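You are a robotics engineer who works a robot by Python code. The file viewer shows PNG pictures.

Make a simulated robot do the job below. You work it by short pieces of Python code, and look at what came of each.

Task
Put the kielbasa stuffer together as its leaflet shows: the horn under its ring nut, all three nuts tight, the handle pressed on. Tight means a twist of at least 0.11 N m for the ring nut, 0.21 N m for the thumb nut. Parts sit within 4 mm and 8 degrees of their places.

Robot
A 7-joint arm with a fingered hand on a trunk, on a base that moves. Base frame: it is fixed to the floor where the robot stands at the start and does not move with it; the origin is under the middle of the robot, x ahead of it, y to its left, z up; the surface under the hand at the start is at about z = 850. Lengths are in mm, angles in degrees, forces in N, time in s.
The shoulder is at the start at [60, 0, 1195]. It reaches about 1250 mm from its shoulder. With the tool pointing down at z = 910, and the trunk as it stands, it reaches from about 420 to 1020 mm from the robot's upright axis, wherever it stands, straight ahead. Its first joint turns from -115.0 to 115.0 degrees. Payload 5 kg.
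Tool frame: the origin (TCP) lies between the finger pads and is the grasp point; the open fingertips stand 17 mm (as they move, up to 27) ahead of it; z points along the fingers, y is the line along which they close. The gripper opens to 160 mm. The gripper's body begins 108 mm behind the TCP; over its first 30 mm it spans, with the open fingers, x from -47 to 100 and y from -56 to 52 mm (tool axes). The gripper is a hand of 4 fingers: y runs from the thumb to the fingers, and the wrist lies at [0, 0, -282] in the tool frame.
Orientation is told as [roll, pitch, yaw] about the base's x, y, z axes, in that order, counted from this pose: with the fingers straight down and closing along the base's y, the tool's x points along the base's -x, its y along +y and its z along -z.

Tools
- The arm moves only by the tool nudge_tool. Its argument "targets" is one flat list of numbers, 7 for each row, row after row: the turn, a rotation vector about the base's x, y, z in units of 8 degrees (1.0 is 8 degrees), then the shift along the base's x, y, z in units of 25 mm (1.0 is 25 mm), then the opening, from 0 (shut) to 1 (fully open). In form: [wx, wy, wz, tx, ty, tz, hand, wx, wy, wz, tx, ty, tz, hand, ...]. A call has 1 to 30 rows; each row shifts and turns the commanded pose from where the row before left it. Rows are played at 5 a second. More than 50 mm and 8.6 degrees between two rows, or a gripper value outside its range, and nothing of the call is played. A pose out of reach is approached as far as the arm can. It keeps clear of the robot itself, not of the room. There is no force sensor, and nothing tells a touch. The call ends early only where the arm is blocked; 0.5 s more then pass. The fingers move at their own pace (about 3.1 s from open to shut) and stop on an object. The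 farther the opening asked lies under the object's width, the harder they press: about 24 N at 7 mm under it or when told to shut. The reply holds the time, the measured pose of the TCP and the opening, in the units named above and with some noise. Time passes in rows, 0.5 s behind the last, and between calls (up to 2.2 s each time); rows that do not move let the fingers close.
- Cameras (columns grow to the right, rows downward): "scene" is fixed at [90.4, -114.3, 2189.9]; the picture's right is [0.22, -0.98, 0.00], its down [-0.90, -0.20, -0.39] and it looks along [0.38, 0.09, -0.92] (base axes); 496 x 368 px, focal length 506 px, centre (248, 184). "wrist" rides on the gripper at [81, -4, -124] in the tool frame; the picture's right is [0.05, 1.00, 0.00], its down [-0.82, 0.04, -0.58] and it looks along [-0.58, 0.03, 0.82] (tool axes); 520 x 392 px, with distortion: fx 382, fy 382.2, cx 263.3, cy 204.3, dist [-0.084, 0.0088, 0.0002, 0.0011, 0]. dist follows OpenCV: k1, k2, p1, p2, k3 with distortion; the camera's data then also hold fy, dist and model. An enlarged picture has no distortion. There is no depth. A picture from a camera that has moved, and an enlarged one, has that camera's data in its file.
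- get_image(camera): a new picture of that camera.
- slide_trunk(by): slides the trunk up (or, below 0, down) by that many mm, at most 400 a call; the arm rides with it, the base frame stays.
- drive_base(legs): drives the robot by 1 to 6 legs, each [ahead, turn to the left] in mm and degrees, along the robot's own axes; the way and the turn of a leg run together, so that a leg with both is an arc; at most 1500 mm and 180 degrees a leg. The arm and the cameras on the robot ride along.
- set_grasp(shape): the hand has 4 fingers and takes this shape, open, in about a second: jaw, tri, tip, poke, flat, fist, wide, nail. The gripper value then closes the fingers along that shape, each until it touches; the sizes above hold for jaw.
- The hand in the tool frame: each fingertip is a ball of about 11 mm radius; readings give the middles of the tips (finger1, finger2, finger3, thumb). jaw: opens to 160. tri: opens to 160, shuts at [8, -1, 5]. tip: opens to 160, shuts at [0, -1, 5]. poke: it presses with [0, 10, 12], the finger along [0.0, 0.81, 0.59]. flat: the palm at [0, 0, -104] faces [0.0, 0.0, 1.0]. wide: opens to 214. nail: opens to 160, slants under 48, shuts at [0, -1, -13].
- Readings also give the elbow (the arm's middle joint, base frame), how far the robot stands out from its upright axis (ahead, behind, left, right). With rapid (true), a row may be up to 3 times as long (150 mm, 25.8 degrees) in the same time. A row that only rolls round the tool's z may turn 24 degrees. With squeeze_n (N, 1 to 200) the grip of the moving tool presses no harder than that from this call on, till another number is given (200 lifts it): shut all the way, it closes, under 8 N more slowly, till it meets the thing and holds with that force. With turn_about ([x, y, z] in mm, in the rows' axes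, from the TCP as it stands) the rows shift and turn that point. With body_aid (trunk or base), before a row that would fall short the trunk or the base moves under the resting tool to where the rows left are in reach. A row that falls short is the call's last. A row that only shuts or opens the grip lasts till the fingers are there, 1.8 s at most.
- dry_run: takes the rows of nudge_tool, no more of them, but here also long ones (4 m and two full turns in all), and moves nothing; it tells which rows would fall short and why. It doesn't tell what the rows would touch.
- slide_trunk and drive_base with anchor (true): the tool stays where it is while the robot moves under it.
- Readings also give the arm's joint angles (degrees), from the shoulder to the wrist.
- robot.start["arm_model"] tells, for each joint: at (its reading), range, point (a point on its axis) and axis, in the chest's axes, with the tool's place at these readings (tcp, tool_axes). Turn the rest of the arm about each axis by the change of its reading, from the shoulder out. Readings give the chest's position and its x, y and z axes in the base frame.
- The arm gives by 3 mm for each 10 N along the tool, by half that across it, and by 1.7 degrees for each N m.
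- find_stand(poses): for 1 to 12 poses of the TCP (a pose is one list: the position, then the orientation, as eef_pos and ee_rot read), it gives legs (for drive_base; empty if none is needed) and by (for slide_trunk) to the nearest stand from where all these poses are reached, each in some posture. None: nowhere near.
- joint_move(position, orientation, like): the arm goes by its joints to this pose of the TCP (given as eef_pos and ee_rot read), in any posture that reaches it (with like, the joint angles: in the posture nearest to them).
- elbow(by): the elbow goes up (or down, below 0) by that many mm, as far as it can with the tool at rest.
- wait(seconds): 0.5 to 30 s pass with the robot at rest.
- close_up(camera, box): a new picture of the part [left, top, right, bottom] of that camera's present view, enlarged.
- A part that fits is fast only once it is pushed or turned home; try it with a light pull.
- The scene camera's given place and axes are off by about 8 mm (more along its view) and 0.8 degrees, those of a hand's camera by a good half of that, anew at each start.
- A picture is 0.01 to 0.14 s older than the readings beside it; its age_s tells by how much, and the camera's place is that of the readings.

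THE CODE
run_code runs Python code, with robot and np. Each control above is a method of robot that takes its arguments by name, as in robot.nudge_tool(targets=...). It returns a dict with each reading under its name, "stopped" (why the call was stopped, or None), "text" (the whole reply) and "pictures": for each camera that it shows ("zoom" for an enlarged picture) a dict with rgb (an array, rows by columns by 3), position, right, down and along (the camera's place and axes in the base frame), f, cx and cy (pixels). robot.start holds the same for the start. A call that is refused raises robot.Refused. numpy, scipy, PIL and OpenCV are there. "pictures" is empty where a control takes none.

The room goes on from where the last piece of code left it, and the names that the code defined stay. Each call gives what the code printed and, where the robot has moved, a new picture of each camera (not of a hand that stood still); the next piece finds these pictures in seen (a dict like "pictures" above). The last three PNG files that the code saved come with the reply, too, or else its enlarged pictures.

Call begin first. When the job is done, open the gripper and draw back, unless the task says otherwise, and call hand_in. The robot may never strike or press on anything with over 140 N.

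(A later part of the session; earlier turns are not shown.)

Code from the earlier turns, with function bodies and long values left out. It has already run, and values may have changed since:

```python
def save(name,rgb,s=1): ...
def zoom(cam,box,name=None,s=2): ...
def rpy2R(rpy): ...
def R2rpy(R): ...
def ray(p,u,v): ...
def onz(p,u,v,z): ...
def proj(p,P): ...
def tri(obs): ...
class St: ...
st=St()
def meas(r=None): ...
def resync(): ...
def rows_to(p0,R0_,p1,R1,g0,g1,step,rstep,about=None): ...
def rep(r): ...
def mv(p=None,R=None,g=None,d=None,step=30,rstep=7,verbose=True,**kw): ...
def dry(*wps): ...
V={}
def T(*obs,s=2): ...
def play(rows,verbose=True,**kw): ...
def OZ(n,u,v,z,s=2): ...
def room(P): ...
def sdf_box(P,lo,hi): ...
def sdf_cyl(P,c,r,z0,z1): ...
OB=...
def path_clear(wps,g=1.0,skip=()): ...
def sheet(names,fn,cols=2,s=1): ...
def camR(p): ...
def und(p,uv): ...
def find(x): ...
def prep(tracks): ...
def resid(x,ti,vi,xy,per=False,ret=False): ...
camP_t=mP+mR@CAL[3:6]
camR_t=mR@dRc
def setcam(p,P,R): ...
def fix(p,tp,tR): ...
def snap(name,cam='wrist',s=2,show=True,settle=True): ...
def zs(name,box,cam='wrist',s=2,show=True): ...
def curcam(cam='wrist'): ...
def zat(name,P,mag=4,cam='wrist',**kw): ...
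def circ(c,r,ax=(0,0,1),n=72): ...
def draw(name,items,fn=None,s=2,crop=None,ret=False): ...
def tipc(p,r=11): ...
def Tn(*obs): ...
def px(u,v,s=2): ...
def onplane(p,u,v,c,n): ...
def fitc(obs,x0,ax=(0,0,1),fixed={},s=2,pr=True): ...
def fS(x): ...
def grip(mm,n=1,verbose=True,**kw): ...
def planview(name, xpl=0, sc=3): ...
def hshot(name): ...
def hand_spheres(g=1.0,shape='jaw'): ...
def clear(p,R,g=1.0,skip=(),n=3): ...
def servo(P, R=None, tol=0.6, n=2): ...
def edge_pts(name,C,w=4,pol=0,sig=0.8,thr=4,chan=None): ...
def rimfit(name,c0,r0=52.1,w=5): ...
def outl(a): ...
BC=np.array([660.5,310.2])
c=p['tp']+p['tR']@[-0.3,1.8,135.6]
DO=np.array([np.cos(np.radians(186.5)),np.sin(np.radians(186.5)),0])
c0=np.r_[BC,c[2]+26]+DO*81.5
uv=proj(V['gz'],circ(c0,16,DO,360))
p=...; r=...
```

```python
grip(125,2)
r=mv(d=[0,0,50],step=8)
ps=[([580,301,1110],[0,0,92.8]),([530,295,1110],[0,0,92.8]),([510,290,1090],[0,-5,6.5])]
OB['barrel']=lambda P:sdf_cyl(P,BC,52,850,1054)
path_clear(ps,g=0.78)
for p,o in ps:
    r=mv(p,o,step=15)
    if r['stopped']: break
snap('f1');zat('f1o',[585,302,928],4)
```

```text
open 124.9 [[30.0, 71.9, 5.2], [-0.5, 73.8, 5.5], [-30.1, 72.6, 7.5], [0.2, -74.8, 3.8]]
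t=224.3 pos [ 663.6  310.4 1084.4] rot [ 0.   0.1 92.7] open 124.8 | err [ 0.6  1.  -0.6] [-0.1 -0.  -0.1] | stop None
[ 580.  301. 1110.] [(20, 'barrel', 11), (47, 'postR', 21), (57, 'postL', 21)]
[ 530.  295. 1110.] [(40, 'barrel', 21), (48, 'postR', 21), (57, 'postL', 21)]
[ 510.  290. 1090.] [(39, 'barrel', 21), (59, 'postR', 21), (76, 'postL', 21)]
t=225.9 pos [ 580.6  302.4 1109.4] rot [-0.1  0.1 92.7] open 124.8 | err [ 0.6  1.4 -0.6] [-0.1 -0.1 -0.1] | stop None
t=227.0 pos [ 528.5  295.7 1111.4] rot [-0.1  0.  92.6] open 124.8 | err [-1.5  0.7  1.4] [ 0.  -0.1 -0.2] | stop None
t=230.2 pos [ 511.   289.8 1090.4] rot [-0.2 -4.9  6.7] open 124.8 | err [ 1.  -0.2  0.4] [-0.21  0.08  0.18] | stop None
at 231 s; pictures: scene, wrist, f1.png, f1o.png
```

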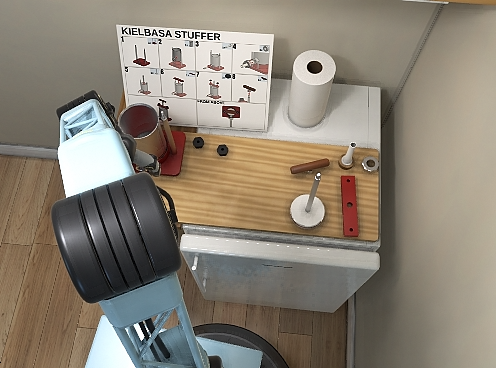

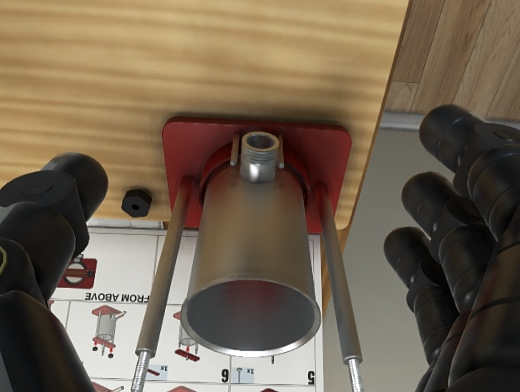

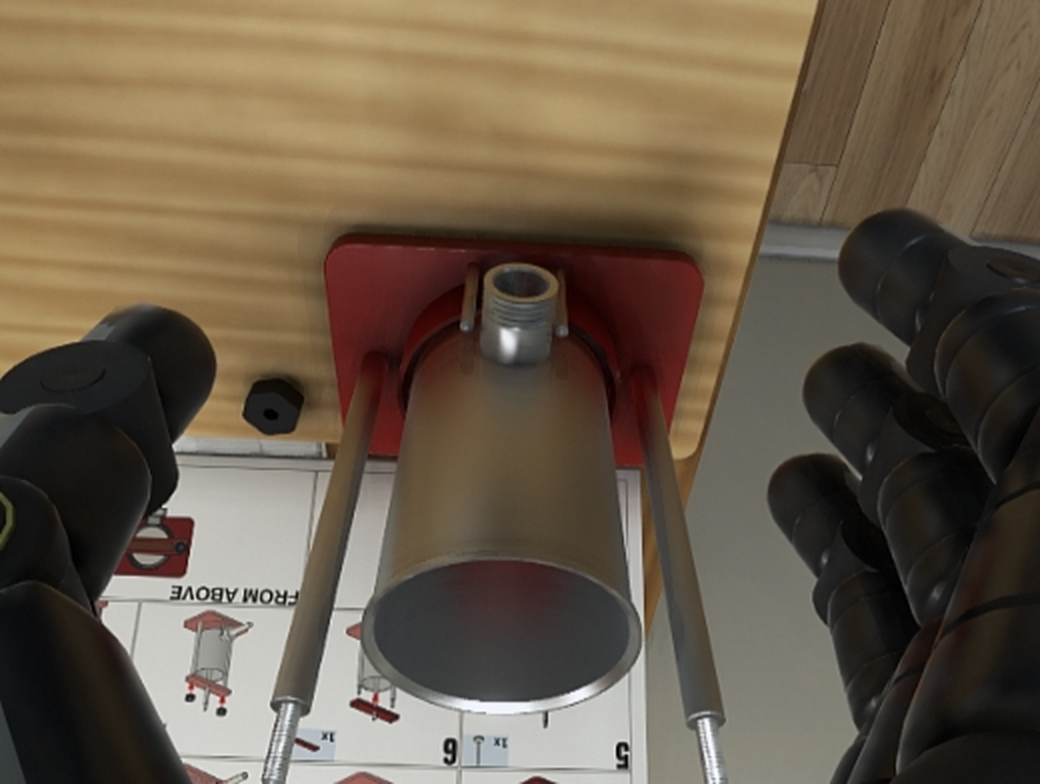

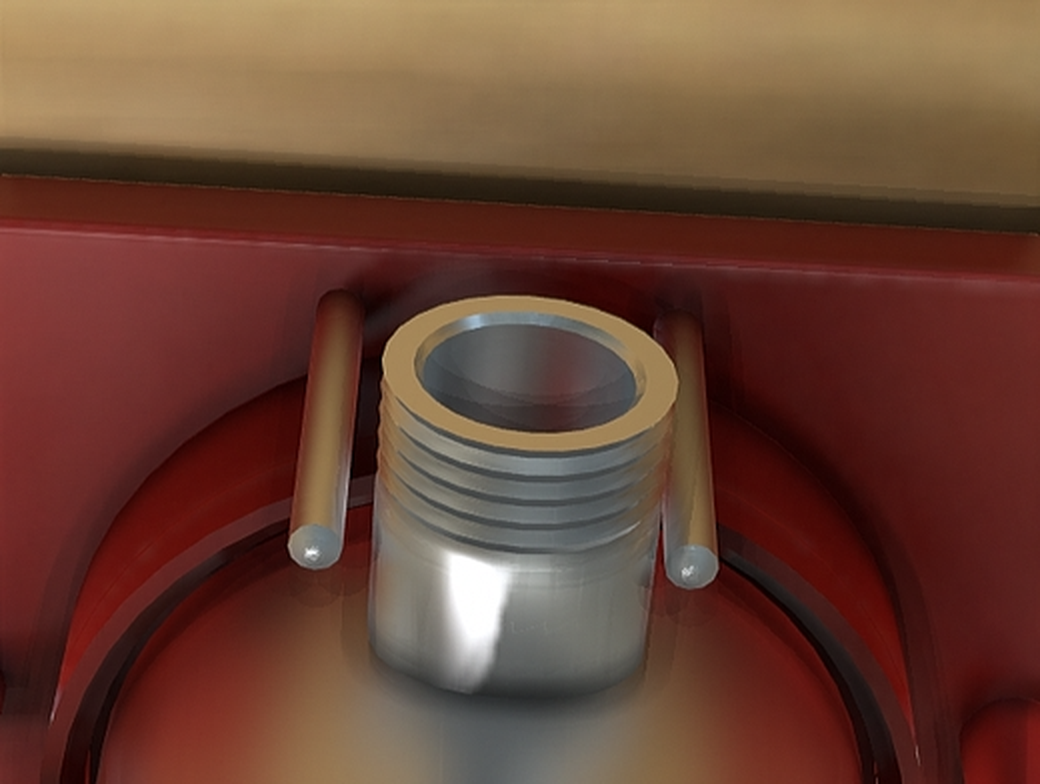

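```python
ps=[([500,290,1040],[0,-15,6.5]),([500,285,965],[0,-30,6.5])]
path_clear(ps,g=0.78);dry(*ps)
for p,o in ps:
    r=mv(p,o,step=15)
    if r['stopped']: break
snap('f2',show=False);zat('f2o',[580,302,928],4)
ps=[([510,270,1010],[0,-5,30]),([530,260,1000],[0,0,55])]
path_clear(ps,g=0.78);dry(*ps)
```

```text
[ 500.  290. 1040.] [(82, 'barrel', 6), (104, 'postL', 7), (132, 'postR', 21)]
[500. 285. 965.] [(68, 'board', 16), (86, 'barrel', 6), (114, 'postL', 6)]
every row is in reach
fingertips at the last pose, as now bent (base frame): [[469.0, 353.0, 945.0], [495.0, 357.0, 960.0], [521.0, 360.0, 974.0], [511.0, 210.0, 962.0]]
t=232.0 pos [ 501.3  288.8 1040.9] rot [  0.1 -14.7   6.6] open 124.8 | err [ 1.3 -1.2  0.9] [0.06 0.31 0.13] | stop None
t=234.1 pos [501.7 287.2 965.2] rot [ -0.3 -29.8   6.7] open 124.8 | err [1.7 2.2 0.2] [-0.28  0.17  0.05] | stop None
[ 510.  270. 1010.] [(68, 'board', 16), (86, 'barrel', 6), (106, 'postR', 21)]
[ 530.  260. 1000.] [(47, 'barrel', 23), (56, 'postR', 23), (109, 'postL', 3)]
every row is in reach
fingertips at the last pose, as now bent (base frame): [[454.0, 276.0, 994.0], [471.0, 301.0, 994.0], [488.0, 326.0, 993.0], [592.0, 216.0, 997.0]]
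at 235 s; pictures: scene, wrist, f2o.png
```

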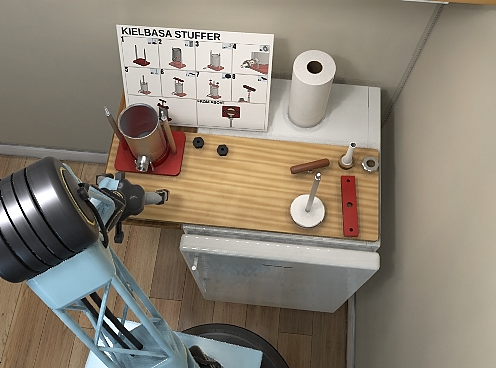

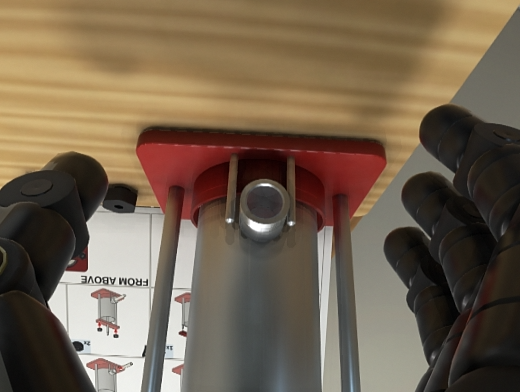

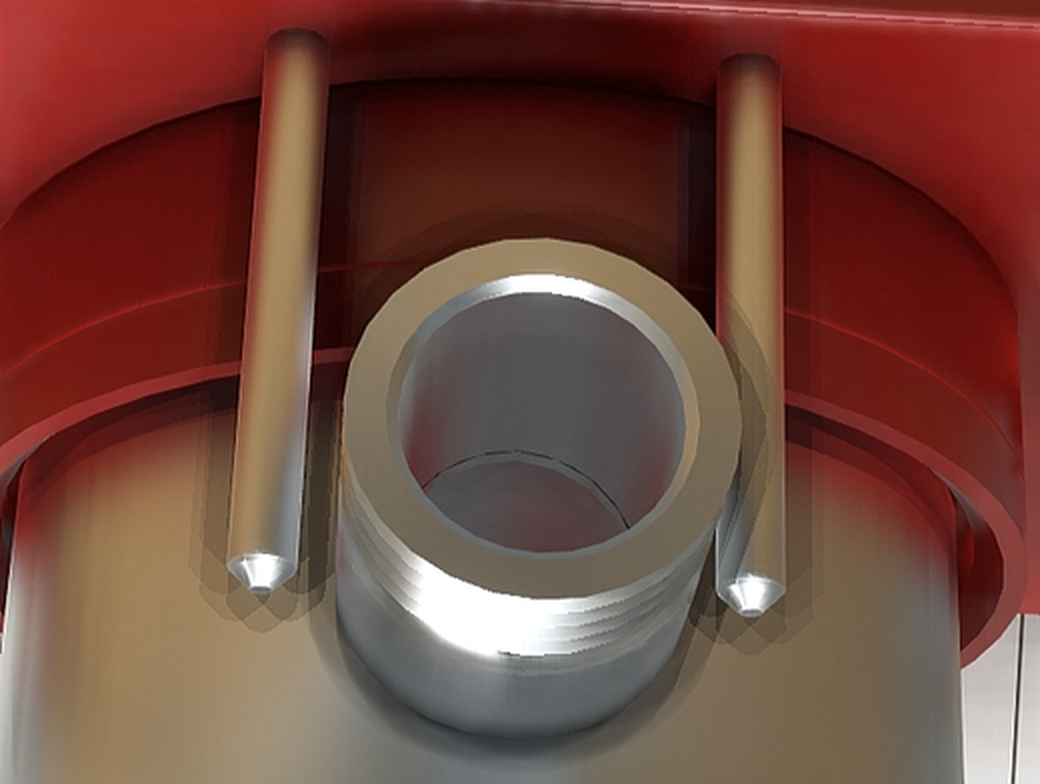

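```python
for p,o in ps:
    r=mv(p,o,step=15)
    if r['stopped']: break
snap('f3',show=False);zat('f3o',[585,302,928],3.5)
oo=fitc([('f1o',[(383,362),(678,384),(525,295),(535,450)]),('f2o',[(343,415),(741,420),(542,237),(540,598)])],[579,303,928,15.5],ax=DO)
oi=fitc([('f1o',[(414,365),(648,383),(528,311),(533,434)]),('f2o',[(387,415),(699,420),(542,273),(540,553)])],[579,303,928,12],ax=DO)
rim=fitc([('f1',[(362,630),(641,632),(500,555),(500,715)]),('e3',[])],[660,310,1054,52.1],fixed={3:52.1})
```

```text
t=236.8 pos [ 510.4  268.4 1009.5] rot [-0.2 -4.9 29.9] open 124.8 | err [ 0.4 -1.6 -0.5] [-0.22 -0.01 -0.12] | stop None
t=238.1 pos [ 530.3  261.  1000.5] rot [ 0.1  0.2 55.3] open 124.8 | err [0.3 1.  0.5] [-0.11  0.2   0.3 ] | stop None
[581.56 302.42 927.76  16.05] rms 0.14
[581.94 302.53 927.33  12.63] rms 0.15
[ 662.87  309.95 1051.95   52.1 ] rms 0.37
at 239 s; pictures: scene, wrist, f3o.png
```

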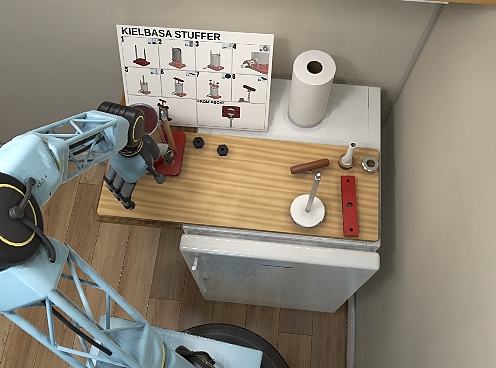

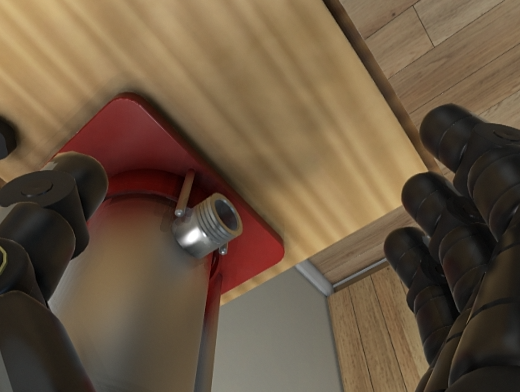

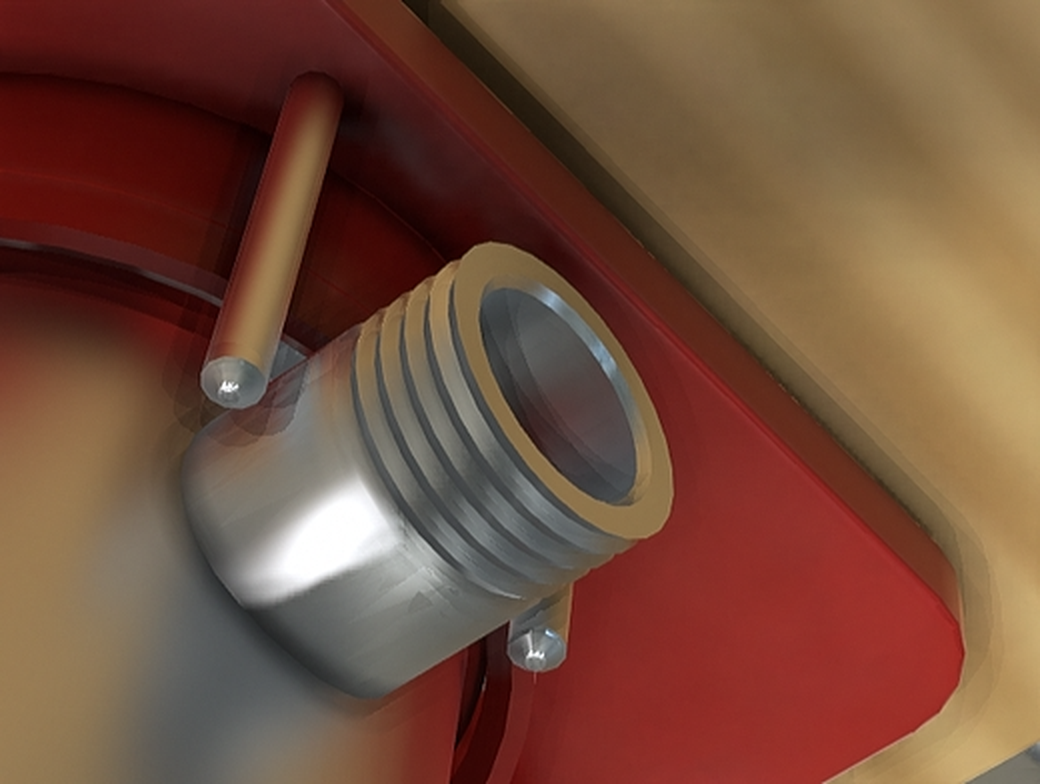

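```python
oo=fitc([('f1o',[(383,362),(678,384),(525,295),(535,450)]),('f2o',[(343,415),(741,420),(542,237),(540,598)]),('f3o',[(495,242),(452,300),(673,490),(640,538),(530,470),(600,320)])],[579,303,928,15.5],ax=DO)
def Rzx(z,x):
    z=np.array(z,float);z/=np.linalg.norm(z);x=np.array(x,float);x=x-z*(x@z);x/=np.linalg.norm(x);return np.c_[x,np.cross(z,x),z]
def hd(a): return np.array([np.cos(np.radians(a)),np.sin(np.radians(a)),0.])
UP=np.array([0,0,1.])
HP=np.array([749.4,-249.0,944]);Rh=Rzx(hd(16),UP)
Rh45=Rzx(hd(16)-UP,UP)
ps=[([500,220,1150],[0,0,0]),([520,0,1200],[0,0,-80]),([540,-280,1200],[0,0,-164]),([620,-285,1180],Rh45),(HP-45*hd(16)+[0,0,150],Rh),(HP-45*hd(16),Rh),(HP-5*hd(16),Rh)]
path_clear(ps,g=0.35);r=dry(*ps)
```

```text
[580.58 302.32 928.31  15.97] rms 0.27
[ 500.  220. 1150.] [(48, 'barrel', 23), (63, 'postR', 23), (109, 'postL', 3)]
[ 520.    0. 1200.] [(115, 'barrel', 6), (119, 'postR', 7), (136, 'plunger', 6)]
[ 540. -280. 1200.] [(48, 'plunger', 11), (108, 'rwall', 8), (153, 'shelf', 0)]
[ 620. -285. 1180.] [(73, 'plunger', 21), (80, 'rwall', 0), (165, 'shelf', 0)]
[ 706.14 -261.4  1094.  ] [(39, 'plunger', 23), (77, 'rwall', 0), (82, 'horn', 6)]
[ 706.14 -261.4   944.  ] [(18, 'board', 3), (34, 'horn', 6), (36, 'fridge', 0)]
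[ 744.59 -250.38  944.  ] [(18, 'board', 3), (18, 'horn', 6), (36, 'fridge', 0)]
every row is in reach
fingertips at the last pose, as now bent (base frame): [[771.0, -319.0, 975.0], [771.0, -320.0, 945.0], [772.0, -319.0, 915.0], [728.0, -178.0, 944.0]]
at 239 s; pictures: scene, wrist
```

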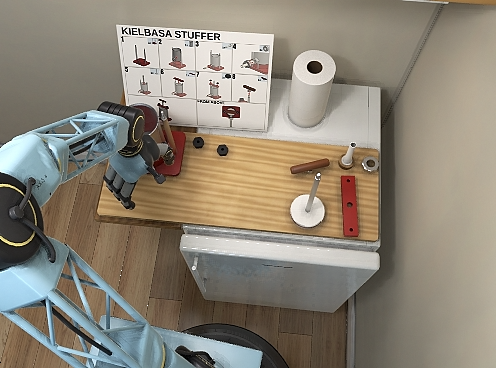

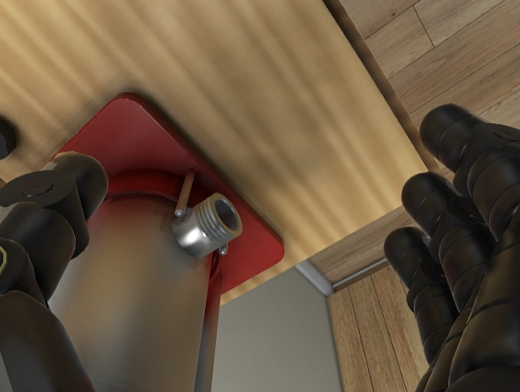

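```python
def go(ps,step=20,rstep=6,**kw):
    for p,o in ps:
        r=mv(p,o,step=step,rstep=rstep,**kw);print('    elbow',r['elbow'],r['joint angles'])
        if r['stopped']: return False
    return True
st.g=56/160
go(ps[:4])
```

```text
t=241.0 pos [ 497.5  220.6 1150.4] rot [-0.4  0.2  0.1] open 56.0 | err [-2.5  0.6  0.4] [-0.4  0.2  0.1] | stop None
    elbow [86.1, 230.4, 1639.7] [-94.2, 26.7, -82.3, 121.4, -149.0, -59.0, 85.4]
t=244.2 pos [ 520.8   -1.4 1201.4] rot [ -0.1   0.4 -80. ] open 56.2 | err [ 0.8 -1.4  1.4] [0.38 0.17 0.  ] | stop None
    elbow [169.4, 277.5, 1596.4] [-76.4, 37.7, -101.6, 121.8, -140.8, -72.1, 127.5]
t=247.7 pos [ 539.9 -280.1 1202.4] rot [  -0.3    0.  -163.7] open 56.4 | err [-0.1 -0.1  2.4] [0.29 0.08 0.3 ] | stop None
    elbow [447.9, 171.7, 1461.7] [-29.6, 58.9, -102.0, 109.5, -123.1, -90.0, 170.7]
t=249.8 pos [ 620.8 -284.8 1182. ] rot [  -0.1   45.2 -163.9] open 56.4 | err [0.8 0.2 2. ] [ 0.12 -0.17  0.17] | stop None
    elbow [406.6, 92.4, 1544.2] [-21.8, 45.3, -87.5, 123.2, -86.0, -84.6, 150.8]
at 250 s; pictures: scene, wrist
```

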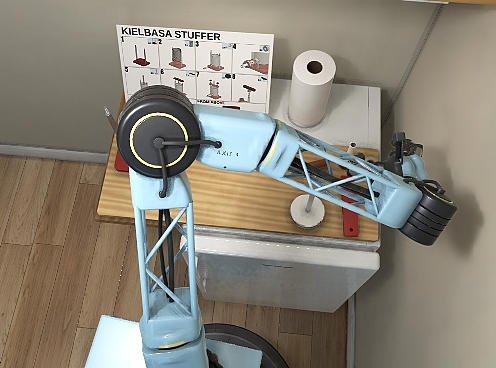

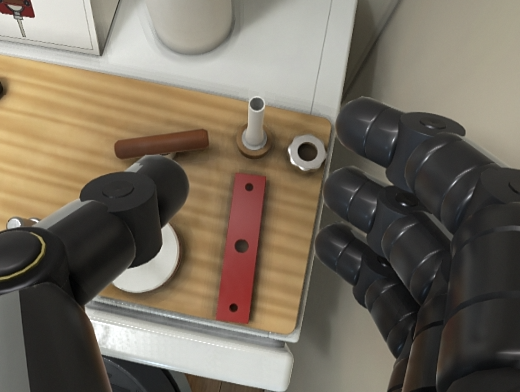

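```python
def armclear(r=None):
    r=r or st.last;p,R=meas(r);w=p-282*R[:,2];e=np.array(r['elbow']);t=np.linspace(0,1,12)[:,None]
    P=w+(e-w)*t;rad=55+25*t[:,0]
    return sorted((round(float((f(P)-rad).min())),k) for k,f in OB.items())[:3]
def go(ps,step=20,rstep=6,**kw):
    for p,o in ps:
        r=mv(p,o,step=step,rstep=rstep,**kw);print('    elbow',r['elbow'],r['joint angles'],armclear())
        if r['stopped']: return False
    return True
r=robot.elbow(by=120);st.last=r;rep(r);print(r['elbow'],r['joint angles'],armclear())
go([(HP-45*hd(16)+[0,0,150],Rh),(HP-45*hd(16)+[0,0,70],Rh)],step=15)
```

```text
t=252.1 pos [ 620.  -285.1 1182. ] rot [   0.1   44.9 -163.8] open 56.4 | err [ 0.  -0.1  2. ] [-0.1   0.08  0.13] | stop None
[254.8, -17.7, 1659.2] [-6.3, 19.5, -56.7, 123.1, -100.6, -55.8, 152.4] [(83, 'rwall'), (275, 'plunger'), (301, 'shelf')]
t=254.4 pos [ 704.9 -262.3 1095. ] rot [-141.7   89.9   54.5] open 56.4 | err [-1.24 -0.9   1.  ] [ 0.08 -0.06  0.2 ] | stop None
    elbow [427.0, -131.8, 1507.7] [16.5, 47.1, -29.9, 125.6, -49.9, -100.1, 112.1] [(82, 'rwall'), (130, 'plunger'), (190, 'fridge')]
t=256.1 pos [ 705.3 -260.3 1013.8] rot [177.3  89.7  13.5] open 56.4 | err [-0.84  1.1  -0.2 ] [ 0.07 -0.29  0.2 ] | stop None
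    elbow [457.7, -170.3, 1439.3] [20.7, 55.7, -24.1, 122.7, -48.5, -102.8, 105.8] [(84, 'rwall'), (103, 'plunger'), (107, 'fridge')]
at 256 s; pictures: scene, wrist
```

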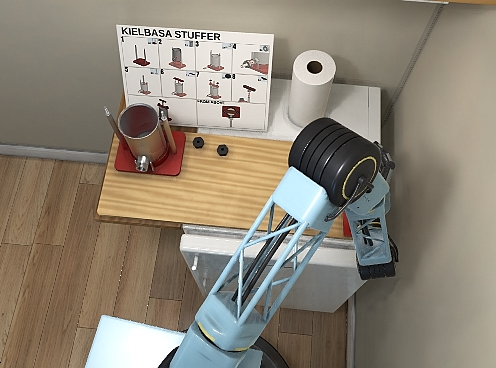

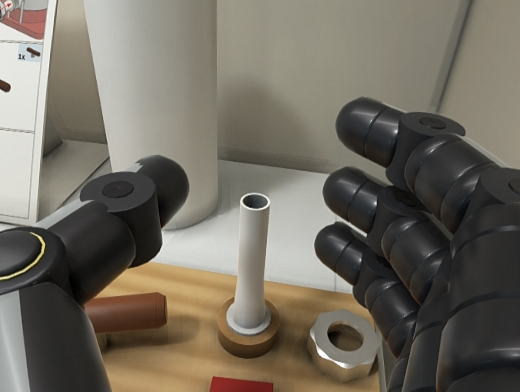

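```python
go([(HP-45*hd(16)+[0,0,30],Rh),(HP-45*hd(16),Rh)],step=8)
p=snap('t',show=False)
draw('t',[circ([749.4,-249,982],8.36),circ([749.4,-249,884.7],15.76)]+tipc(p))
print('horn in tool',p['tR'].T@(HP-p['tp']))
```

```text
t=257.5 pos [ 705.2 -262.2  974.5] rot [-175.5   89.8   20.7] open 56.4 | err [-0.94 -0.8   0.5 ] [ 0.07 -0.19  0.2 ] | stop None
    elbow [460.3, -201.1, 1414.1] [24.6, 59.4, -19.5, 120.5, -49.5, -102.0, 101.9] [(69, 'fridge'), (82, 'rwall'), (88, 'board')]
t=258.7 pos [ 706.2 -262.3  944.7] rot [-178.5   89.8   17.7] open 56.4 | err [ 0.06 -0.9   0.7 ] [ 0.06 -0.19  0.2 ] | stop None
    elbow [459.1, -228.6, 1389.0] [27.9, 62.0, -15.6, 118.7, -50.6, -100.8, 98.8] [(39, 'fridge'), (66, 'board'), (82, 'rwall')]
horn in tool [-1.   -0.01 45.78]
at 259 s; pictures: scene, wrist, t.png
```

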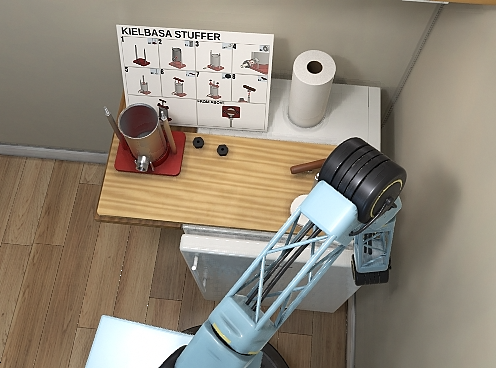

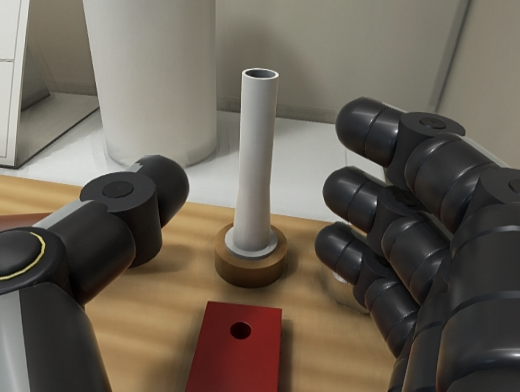

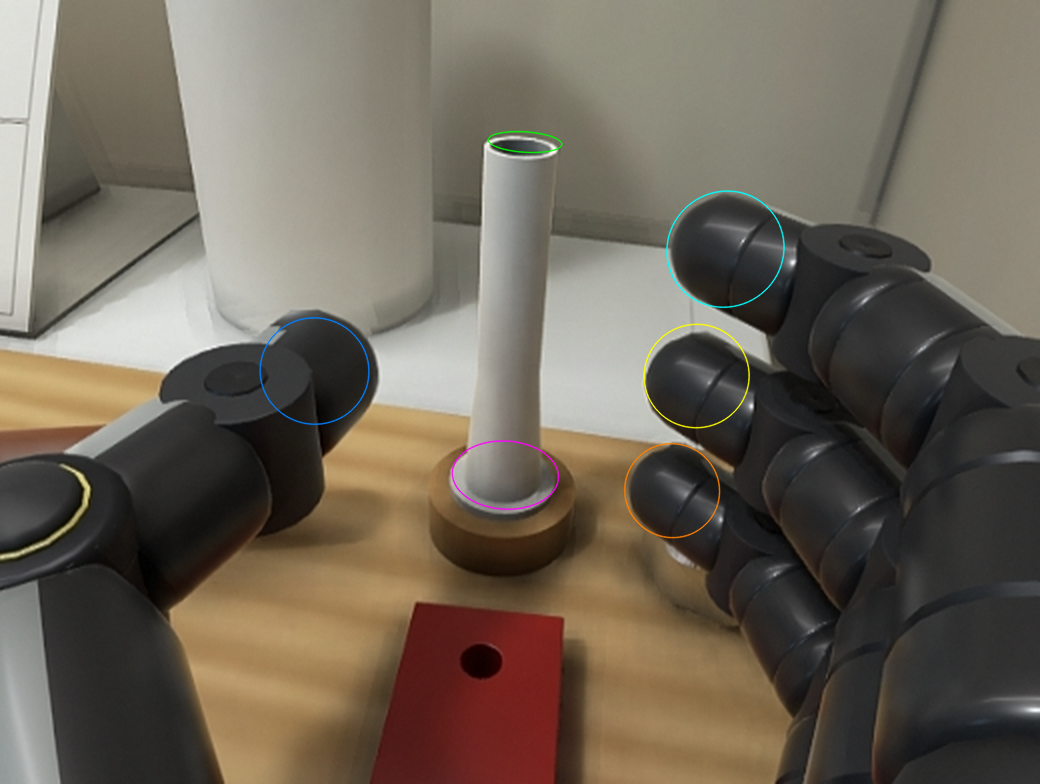

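```python
r=mv(d=hd(16)*40.5+Rh[:,1]*(-0.5),step=6)
p=snap('ga',show=False);print('horn in tool',p['tR'].T@(HP-p['tp']))
for w in (24,16,11):
    grip(w,2,squeeze_n=15);snap('g%d'%w,show=False)
sheet(['ga','g24','g16','g11'],'a.png')
```

```text
t=260.8 pos [ 745.9 -250.5  945.1] rot [-179.3   89.8   16.8] open 56.4 | err [ 0.96 -0.74  1.1 ] [ 0.06 -0.19  0.1 ] | stop None
horn in tool [-1.25  0.69  5.47]
open 23.1 [[28.8, 21.9, 6.9], [0.6, 22.4, 6.8], [-30.5, 21.8, 5.8], [-0.3, -23.9, 4.5]]
open 15.6 [[29.6, 18.2, 6.3], [-0.4, 17.8, 5.7], [-30.1, 17.2, 5.6], [0.1, -18.2, 3.1]]
open 15.0 [[30.1, 16.8, 6.0], [0.4, 16.7, 6.2], [-30.6, 17.7, 6.1], [0.4, -17.9, 3.6]]
at 266 s; pictures: scene, wrist, a.png
```

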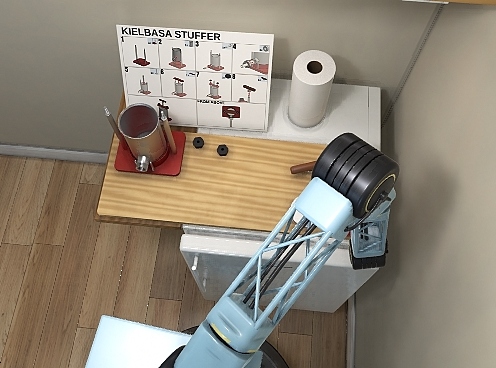

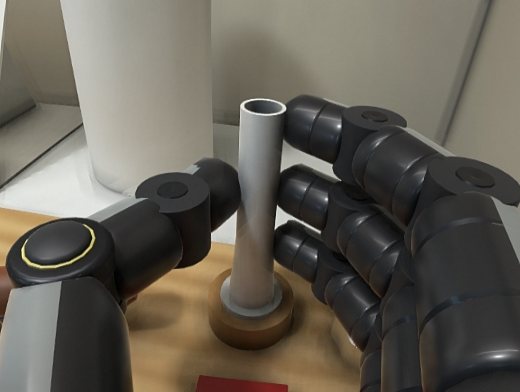

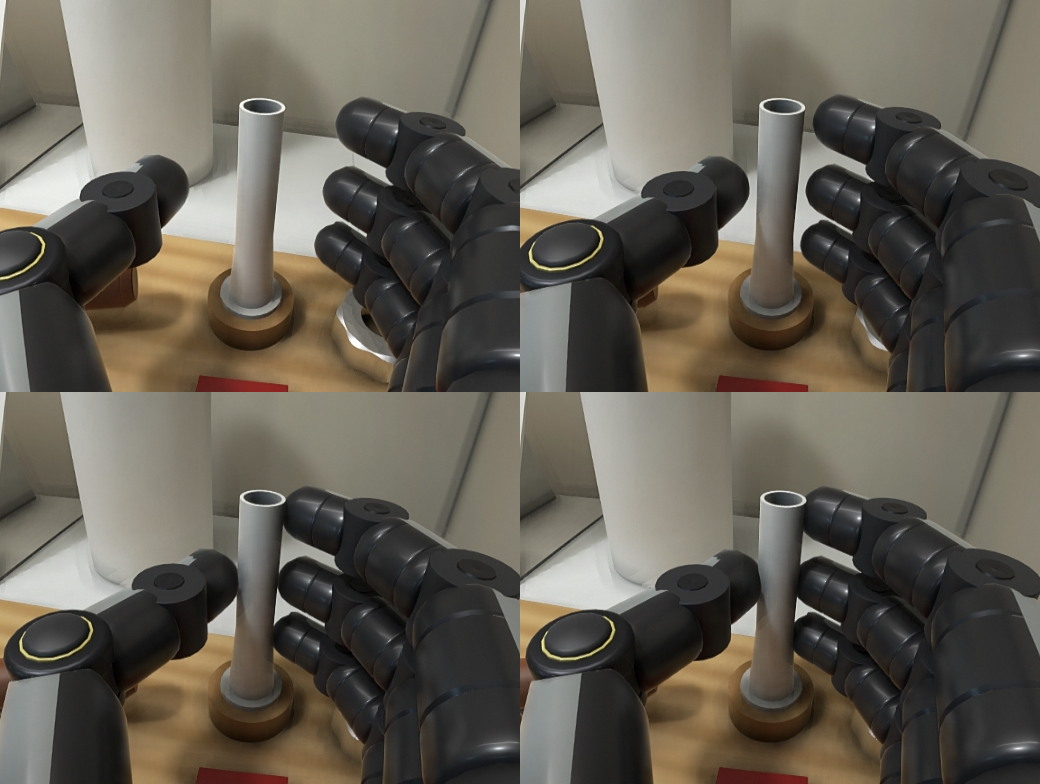

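```python
grip(8,2)
r=mv(d=[0,0,8],step=2);snap('ga',show=False)
r=mv(d=[0,0,22],step=4);snap('gb')
zs('gz',[190,250,320,348])
```

```text
open 14.9 [[30.1, 16.8, 6.0], [0.4, 16.7, 6.2], [-30.6, 17.7, 6.1], [0.4, -17.9, 3.6]]
t=268.1 pos [ 745.8 -249.1  953.6] rot [-172.    89.9   24.1] open 14.9 | err [0.86 0.66 1.6 ] [ 0.04 -0.09  0.1 ] | stop None
t=270.1 pos [ 745.5 -249.6  975.7] rot [-175.2   89.9   21. ] open 14.9 | err [0.56 0.16 1.7 ] [ 0.04 -0.09  0.2 ] | stop None
at 271 s; pictures: scene, wrist, gb.png, gz.png
```

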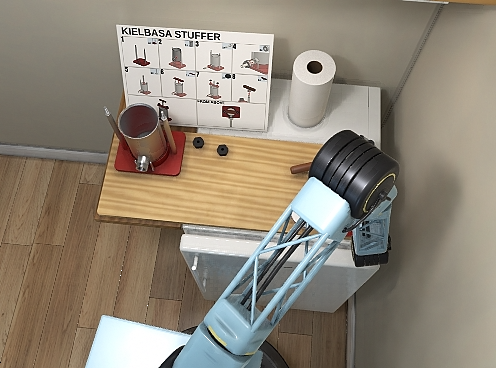

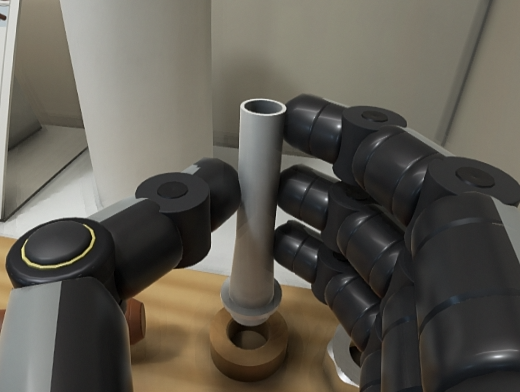

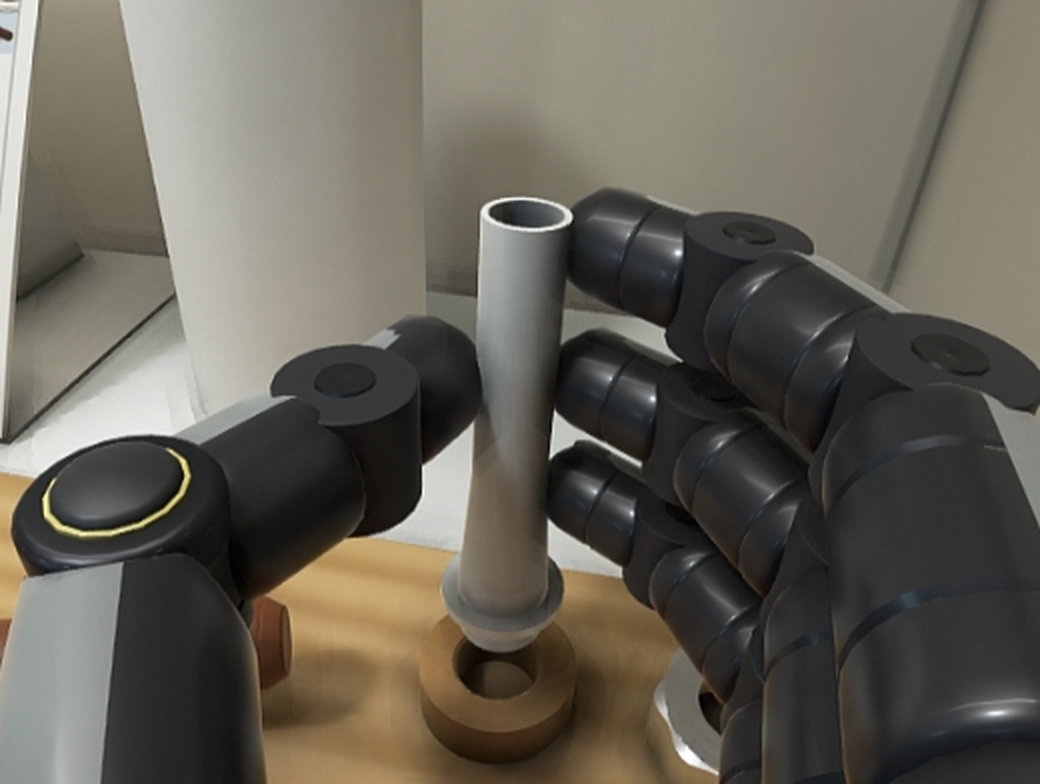

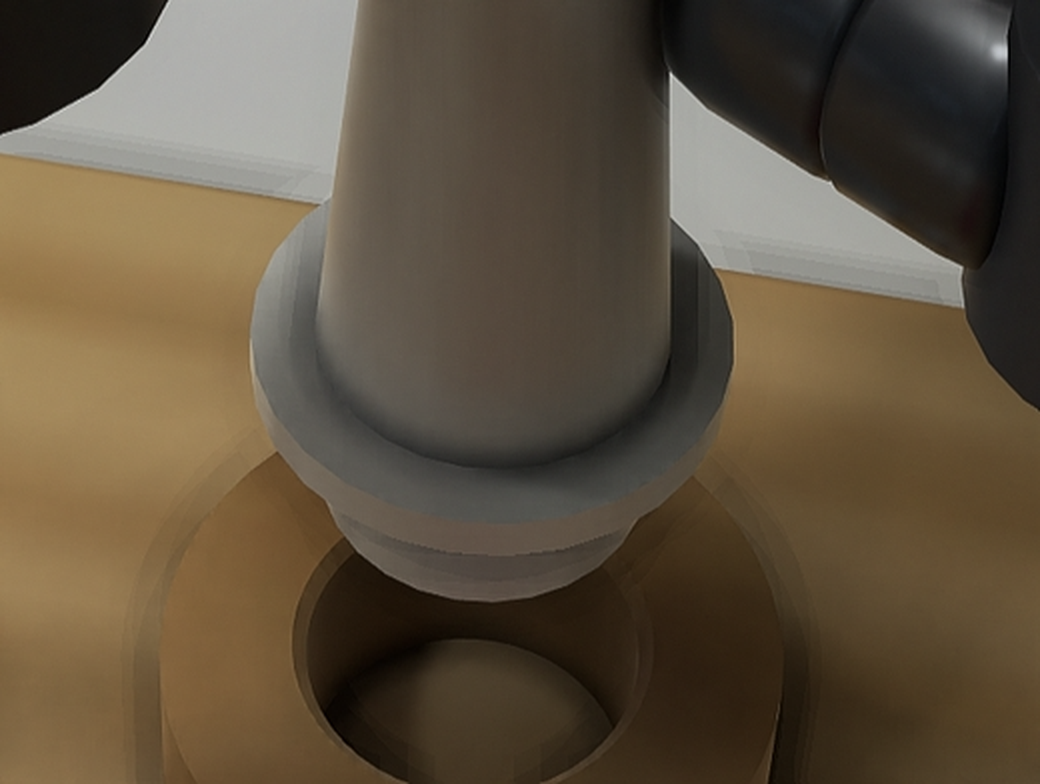

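```python
def toolview(n):
    p=dict(V[n]);p['position']=camP_t;p['right'],p['down'],p['along']=camR_t.T;V['T'+n]=p;return 'T'+n
zs('gt',[220,70,305,134])
ex=(1,0,0)
fl=fitc([(toolview('gz'),[(249,340),(735,345),(492,523),(330,470),(650,478),(290,232),(700,240)])],[-60,0,5,15.76],ax=ex,fixed={3:15.76})
fb=fitc([('Tgz',[(492,555),(400,541),(600,535)])],[-64,0,5,15.76],ax=ex,fixed={1:fl[1],2:fl[2],3:15.76})
sp=fitc([('Tgz',[(485,602),(400,582),(580,578),(340,530),(630,527)])],[-74,0,5,11.3],ax=ex,fixed={1:fl[1],2:fl[2]})
tp_=fitc([(toolview('gb'),[(480,213),(573,216),(527,197),(526,233)])],[37,0,5,8.36],ax=ex,fixed={0:fl[0]+97.3})
```

```text
[-62.1    0.22   4.16  15.76] rms 0.11
[-65.27   0.22   4.16  15.76] rms 0.09
[-76.41   0.22   4.16  10.82] rms 0.06
[35.2   0.29  4.67  8.59] rms 0.14
at 271 s; pictures: gt.png
```

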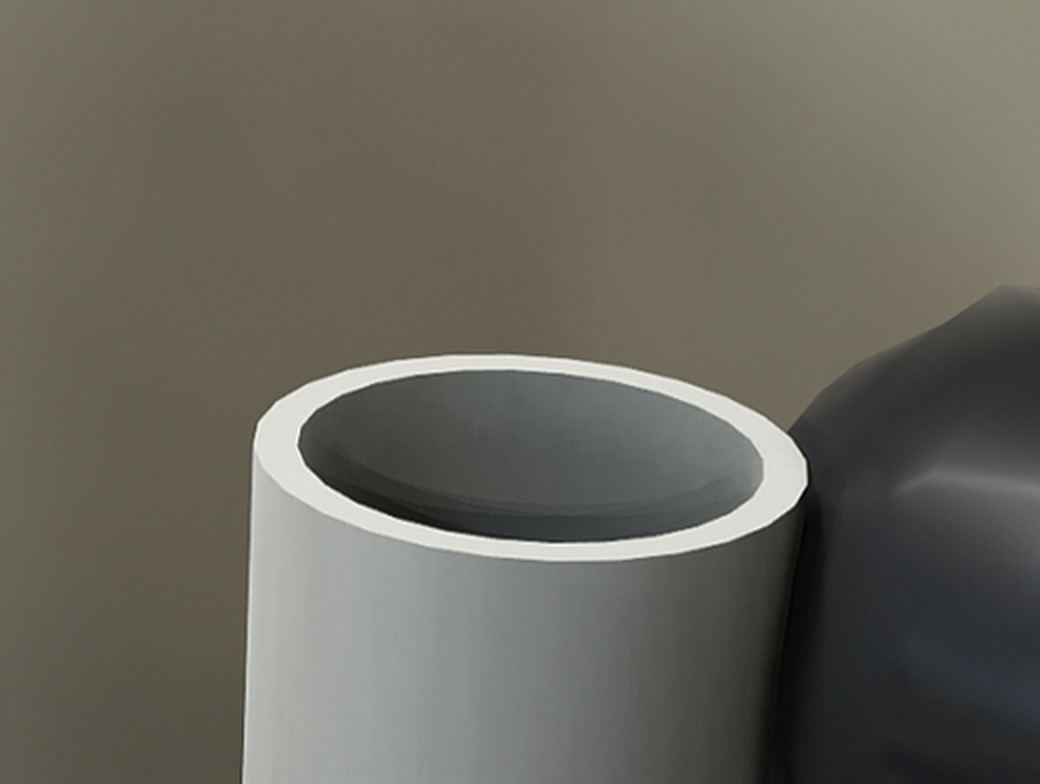

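```python
MO=np.array([581.0,302.4,928.0]);DO=hd(185.6)
del OB['horn']
ps=[(HP-45*hd(16)+[0,0,150],Rh),([620,-285,1185],Rh45),([540,-280,1205],[0,0,-164]),([520,0,1205],[0,0,-80]),([490,220,1150],[0,0,5.6]),(MO+DO*97+[0,0,60],[0,0,5.6])]
path_clear(ps,g=0.1);r=dry(*ps)
if 'every row' in r['text']: go(ps,step=18,rstep=6)
snap('t')
```

```text
[ 706.14 -261.4  1094.  ] [(48, 'board', 3), (55, 'plunger', 24), (66, 'fridge', 0)]
[ 620. -285. 1185.] [(44, 'plunger', 23), (77, 'rwall', 0), (167, 'towel', 21)]
[ 540. -280. 1205.] [(80, 'rwall', 0), (92, 'plunger', 21), (165, 'shelf', 0)]
[ 520.    0. 1205.] [(53, 'plunger', 16), (117, 'rwall', 8), (153, 'shelf', 0)]
[ 490.  220. 1150.] [(128, 'barrel', 6), (135, 'postR', 6), (138, 'plunger', 6)]
[484.46 292.93 988.  ] [(83, 'barrel', 7), (105, 'board', 6), (124, 'postL', 3)]
every row is in reach
fingertips at the last pose, as now bent (base frame): [[452.0, 306.0, 983.0], [482.0, 309.0, 983.0], [512.0, 312.0, 983.0], [486.0, 274.0, 986.0]]
t=272.7 pos [ 706.9 -260.3 1094. ] rot [-153.2   89.9   43. ] open 14.9 | err [0.76 1.1  0.  ] [ 0.07 -0.07  0.2 ] | stop None
    elbow [393.5, -179.0, 1525.9] [26.2, 43.9, -18.2, 125.6, -53.8, -93.4, 106.9] [(84, 'rwall'), (142, 'plunger'), (189, 'fridge')]
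t=275.4 pos [ 619.7 -285.3 1187.2] rot [   0.2   45.2 -163.7] open 15.3 | err [-0.3 -0.3  2.2] [-0.08 -0.23  0.16] | stop None
    elbow [199.2, -58.3, 1669.0] [12.3, 13.3, -34.0, 123.1, -106.2, -47.8, 155.3] [(83, 'rwall'), (279, 'plunger'), (301, 'shelf')]
t=279.2 pos [ 537.7 -281.8 1207. ] rot [   0.     0.2 -163.9] open 15.3 | err [-2.3 -1.8  2. ] [ 0.06 -0.19  0.1 ] | stop None
    elbow [438.5, 168.0, 1479.0] [-30.1, 56.3, -100.7, 109.2, -125.0, -87.9, 172.2] [(129, 'rwall'), (171, 'shelf'), (294, 'plunger')]
t=282.9 pos [ 518.9   -2.1 1205.2] rot [ -0.3  -0.1 -79.9] open 15.3 | err [-1.1 -2.1  0.2] [-0.15  0.28  0.1 ] | stop None
    elbow [214.8, 346.3, 1522.5] [-71.9, 50.7, -107.4, 121.6, -132.0, -82.3, 117.1] [(156, 'shelf'), (334, 'plunger'), (407, 'postR')]
t=286.2 pos [ 489.9  220.4 1150.6] rot [-0.3  0.1  5.7] open 15.3 | err [-0.1  0.4  0.6] [-0.31  0.07  0.1 ] | stop None
    elbow [64.9, 321.7, 1577.5] [-97.0, 40.2, -93.3, 122.3, -136.3, -68.0, 66.9] [(168, 'shelf'), (313, 'postR'), (338, 'postL')]
t=288.8 pos [483.6 291.6 986.7] rot [-0.2  0.1  5.6] open 15.3 | err [-0.86 -1.33 -1.3 ] [-0.21  0.08  0.  ] | stop None
    elbow [98.6, 390.5, 1508.9] [-90.2, 49.9, -72.8, 125.0, -118.9, -56.4, 64.7] [(189, 'postL'), (190, 'postR'), (194, 'barrel')]
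at 289 s; pictures: scene, wrist, t.png
```

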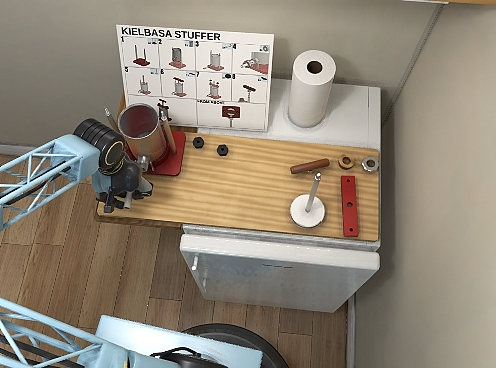

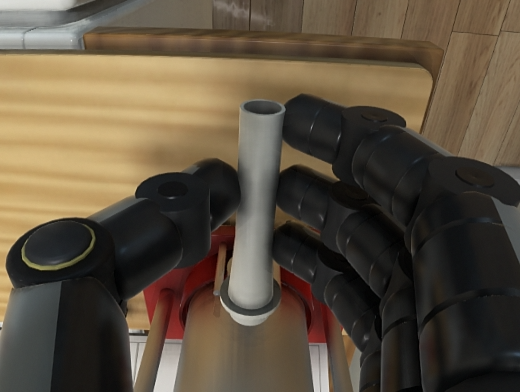

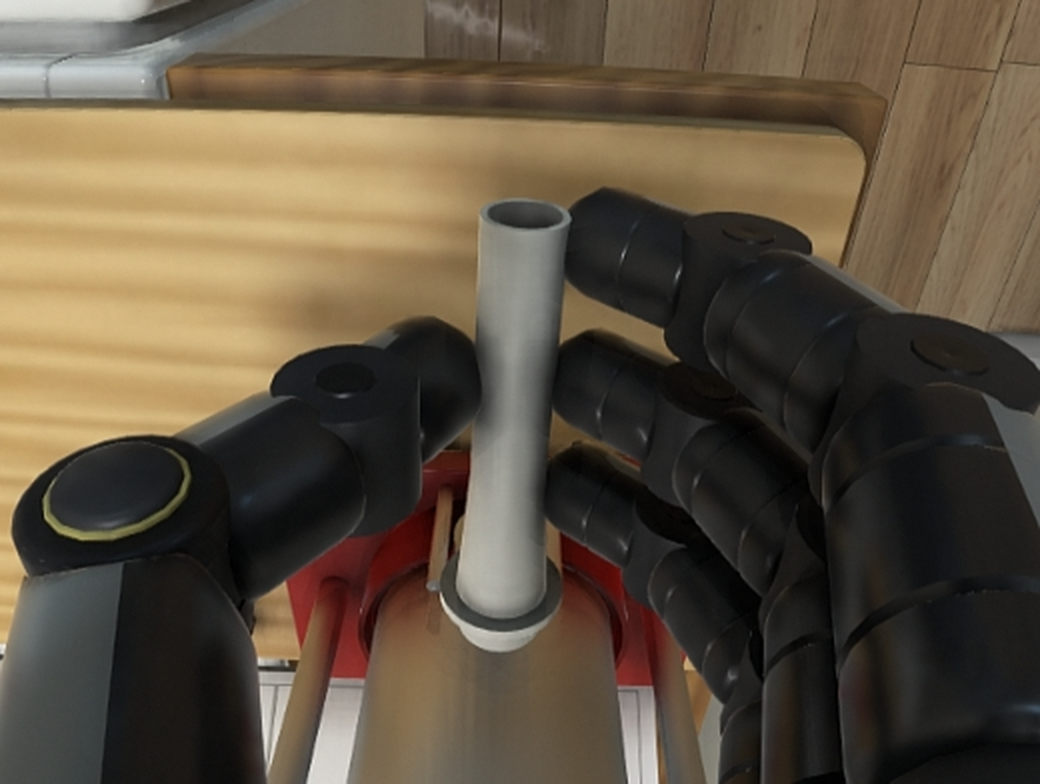

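```python
r=mv(MO+DO*97+[0,0,5.5],step=8)
p=snap('t',show=False);print('mouth in tool',p['tR'].T@(MO-p['tp']),R2rpy(p['tR']))
zs('gz',[185,262,315,360])
zat('s',MO+DO*20,6,'scene')
```

```text
t=291.2 pos [482.2 292.2 934.2] rot [-0.2  0.1  5.6] open 15.3 | err [-2.26 -0.73  0.7 ] [-0.21  0.08  0.  ] | stop None
mouth in tool [-99.36  -0.25   5.2 ] [-0.2   0.15  5.67]
at 292 s; pictures: scene, wrist, gz.png, s.png
```

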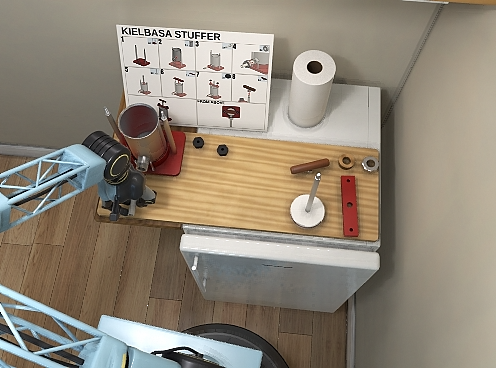

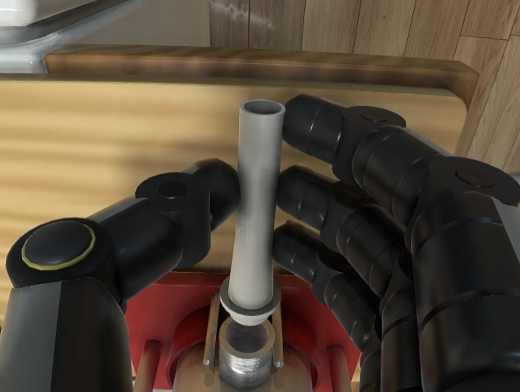

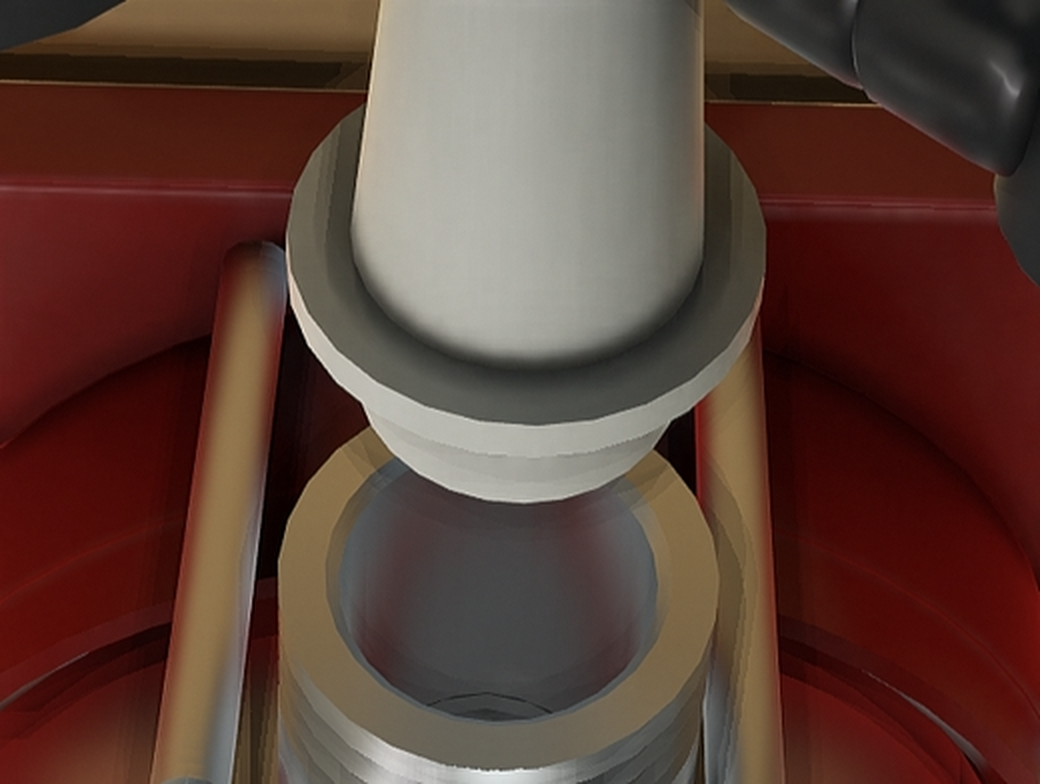

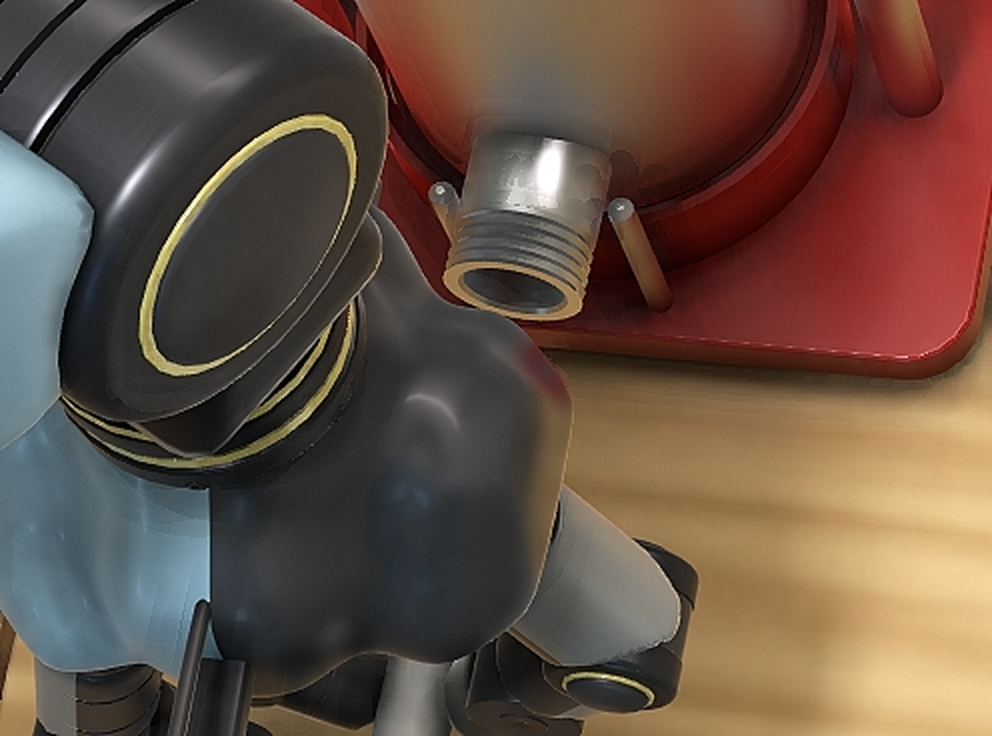

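```python
n=toolview('gz')
fl=fitc([(n,[(286,245),(766,245),(525,425),(350,362),(700,365),(330,140),(735,160)])],[-60,0,5,15.76],ax=ex,fixed={3:15.76})
mo=fitc([(n,[(278,590),(719,590),(497,766),(335,705),(660,708),(330,465),(680,480)])],[-99,0,5,16],ax=ex,fixed={3:16})
mo2=fitc([(n,[(278,590),(719,590),(497,766),(335,705),(660,708),(330,465),(680,480)])],[-99,0,5,16],ax=ex,fixed={0:-99.3})
tp_=fitc([(toolview('t'),[(479,215),(572,218),(526,198),(525,235)])],[37,0,5,8.36],ax=ex,fixed={0:fl[0]+97.3})
```

```text
[-64.64  -0.15   6.19  15.76] rms 0.15
[-101.2    -0.64    6.35   16.  ] rms 0.15
[-99.3   -0.67   4.97  15.84] rms 0.15
[32.66  0.28 10.59  8.98] rms 0.21
at 292 s; pictures: none, as the robot has not moved
```

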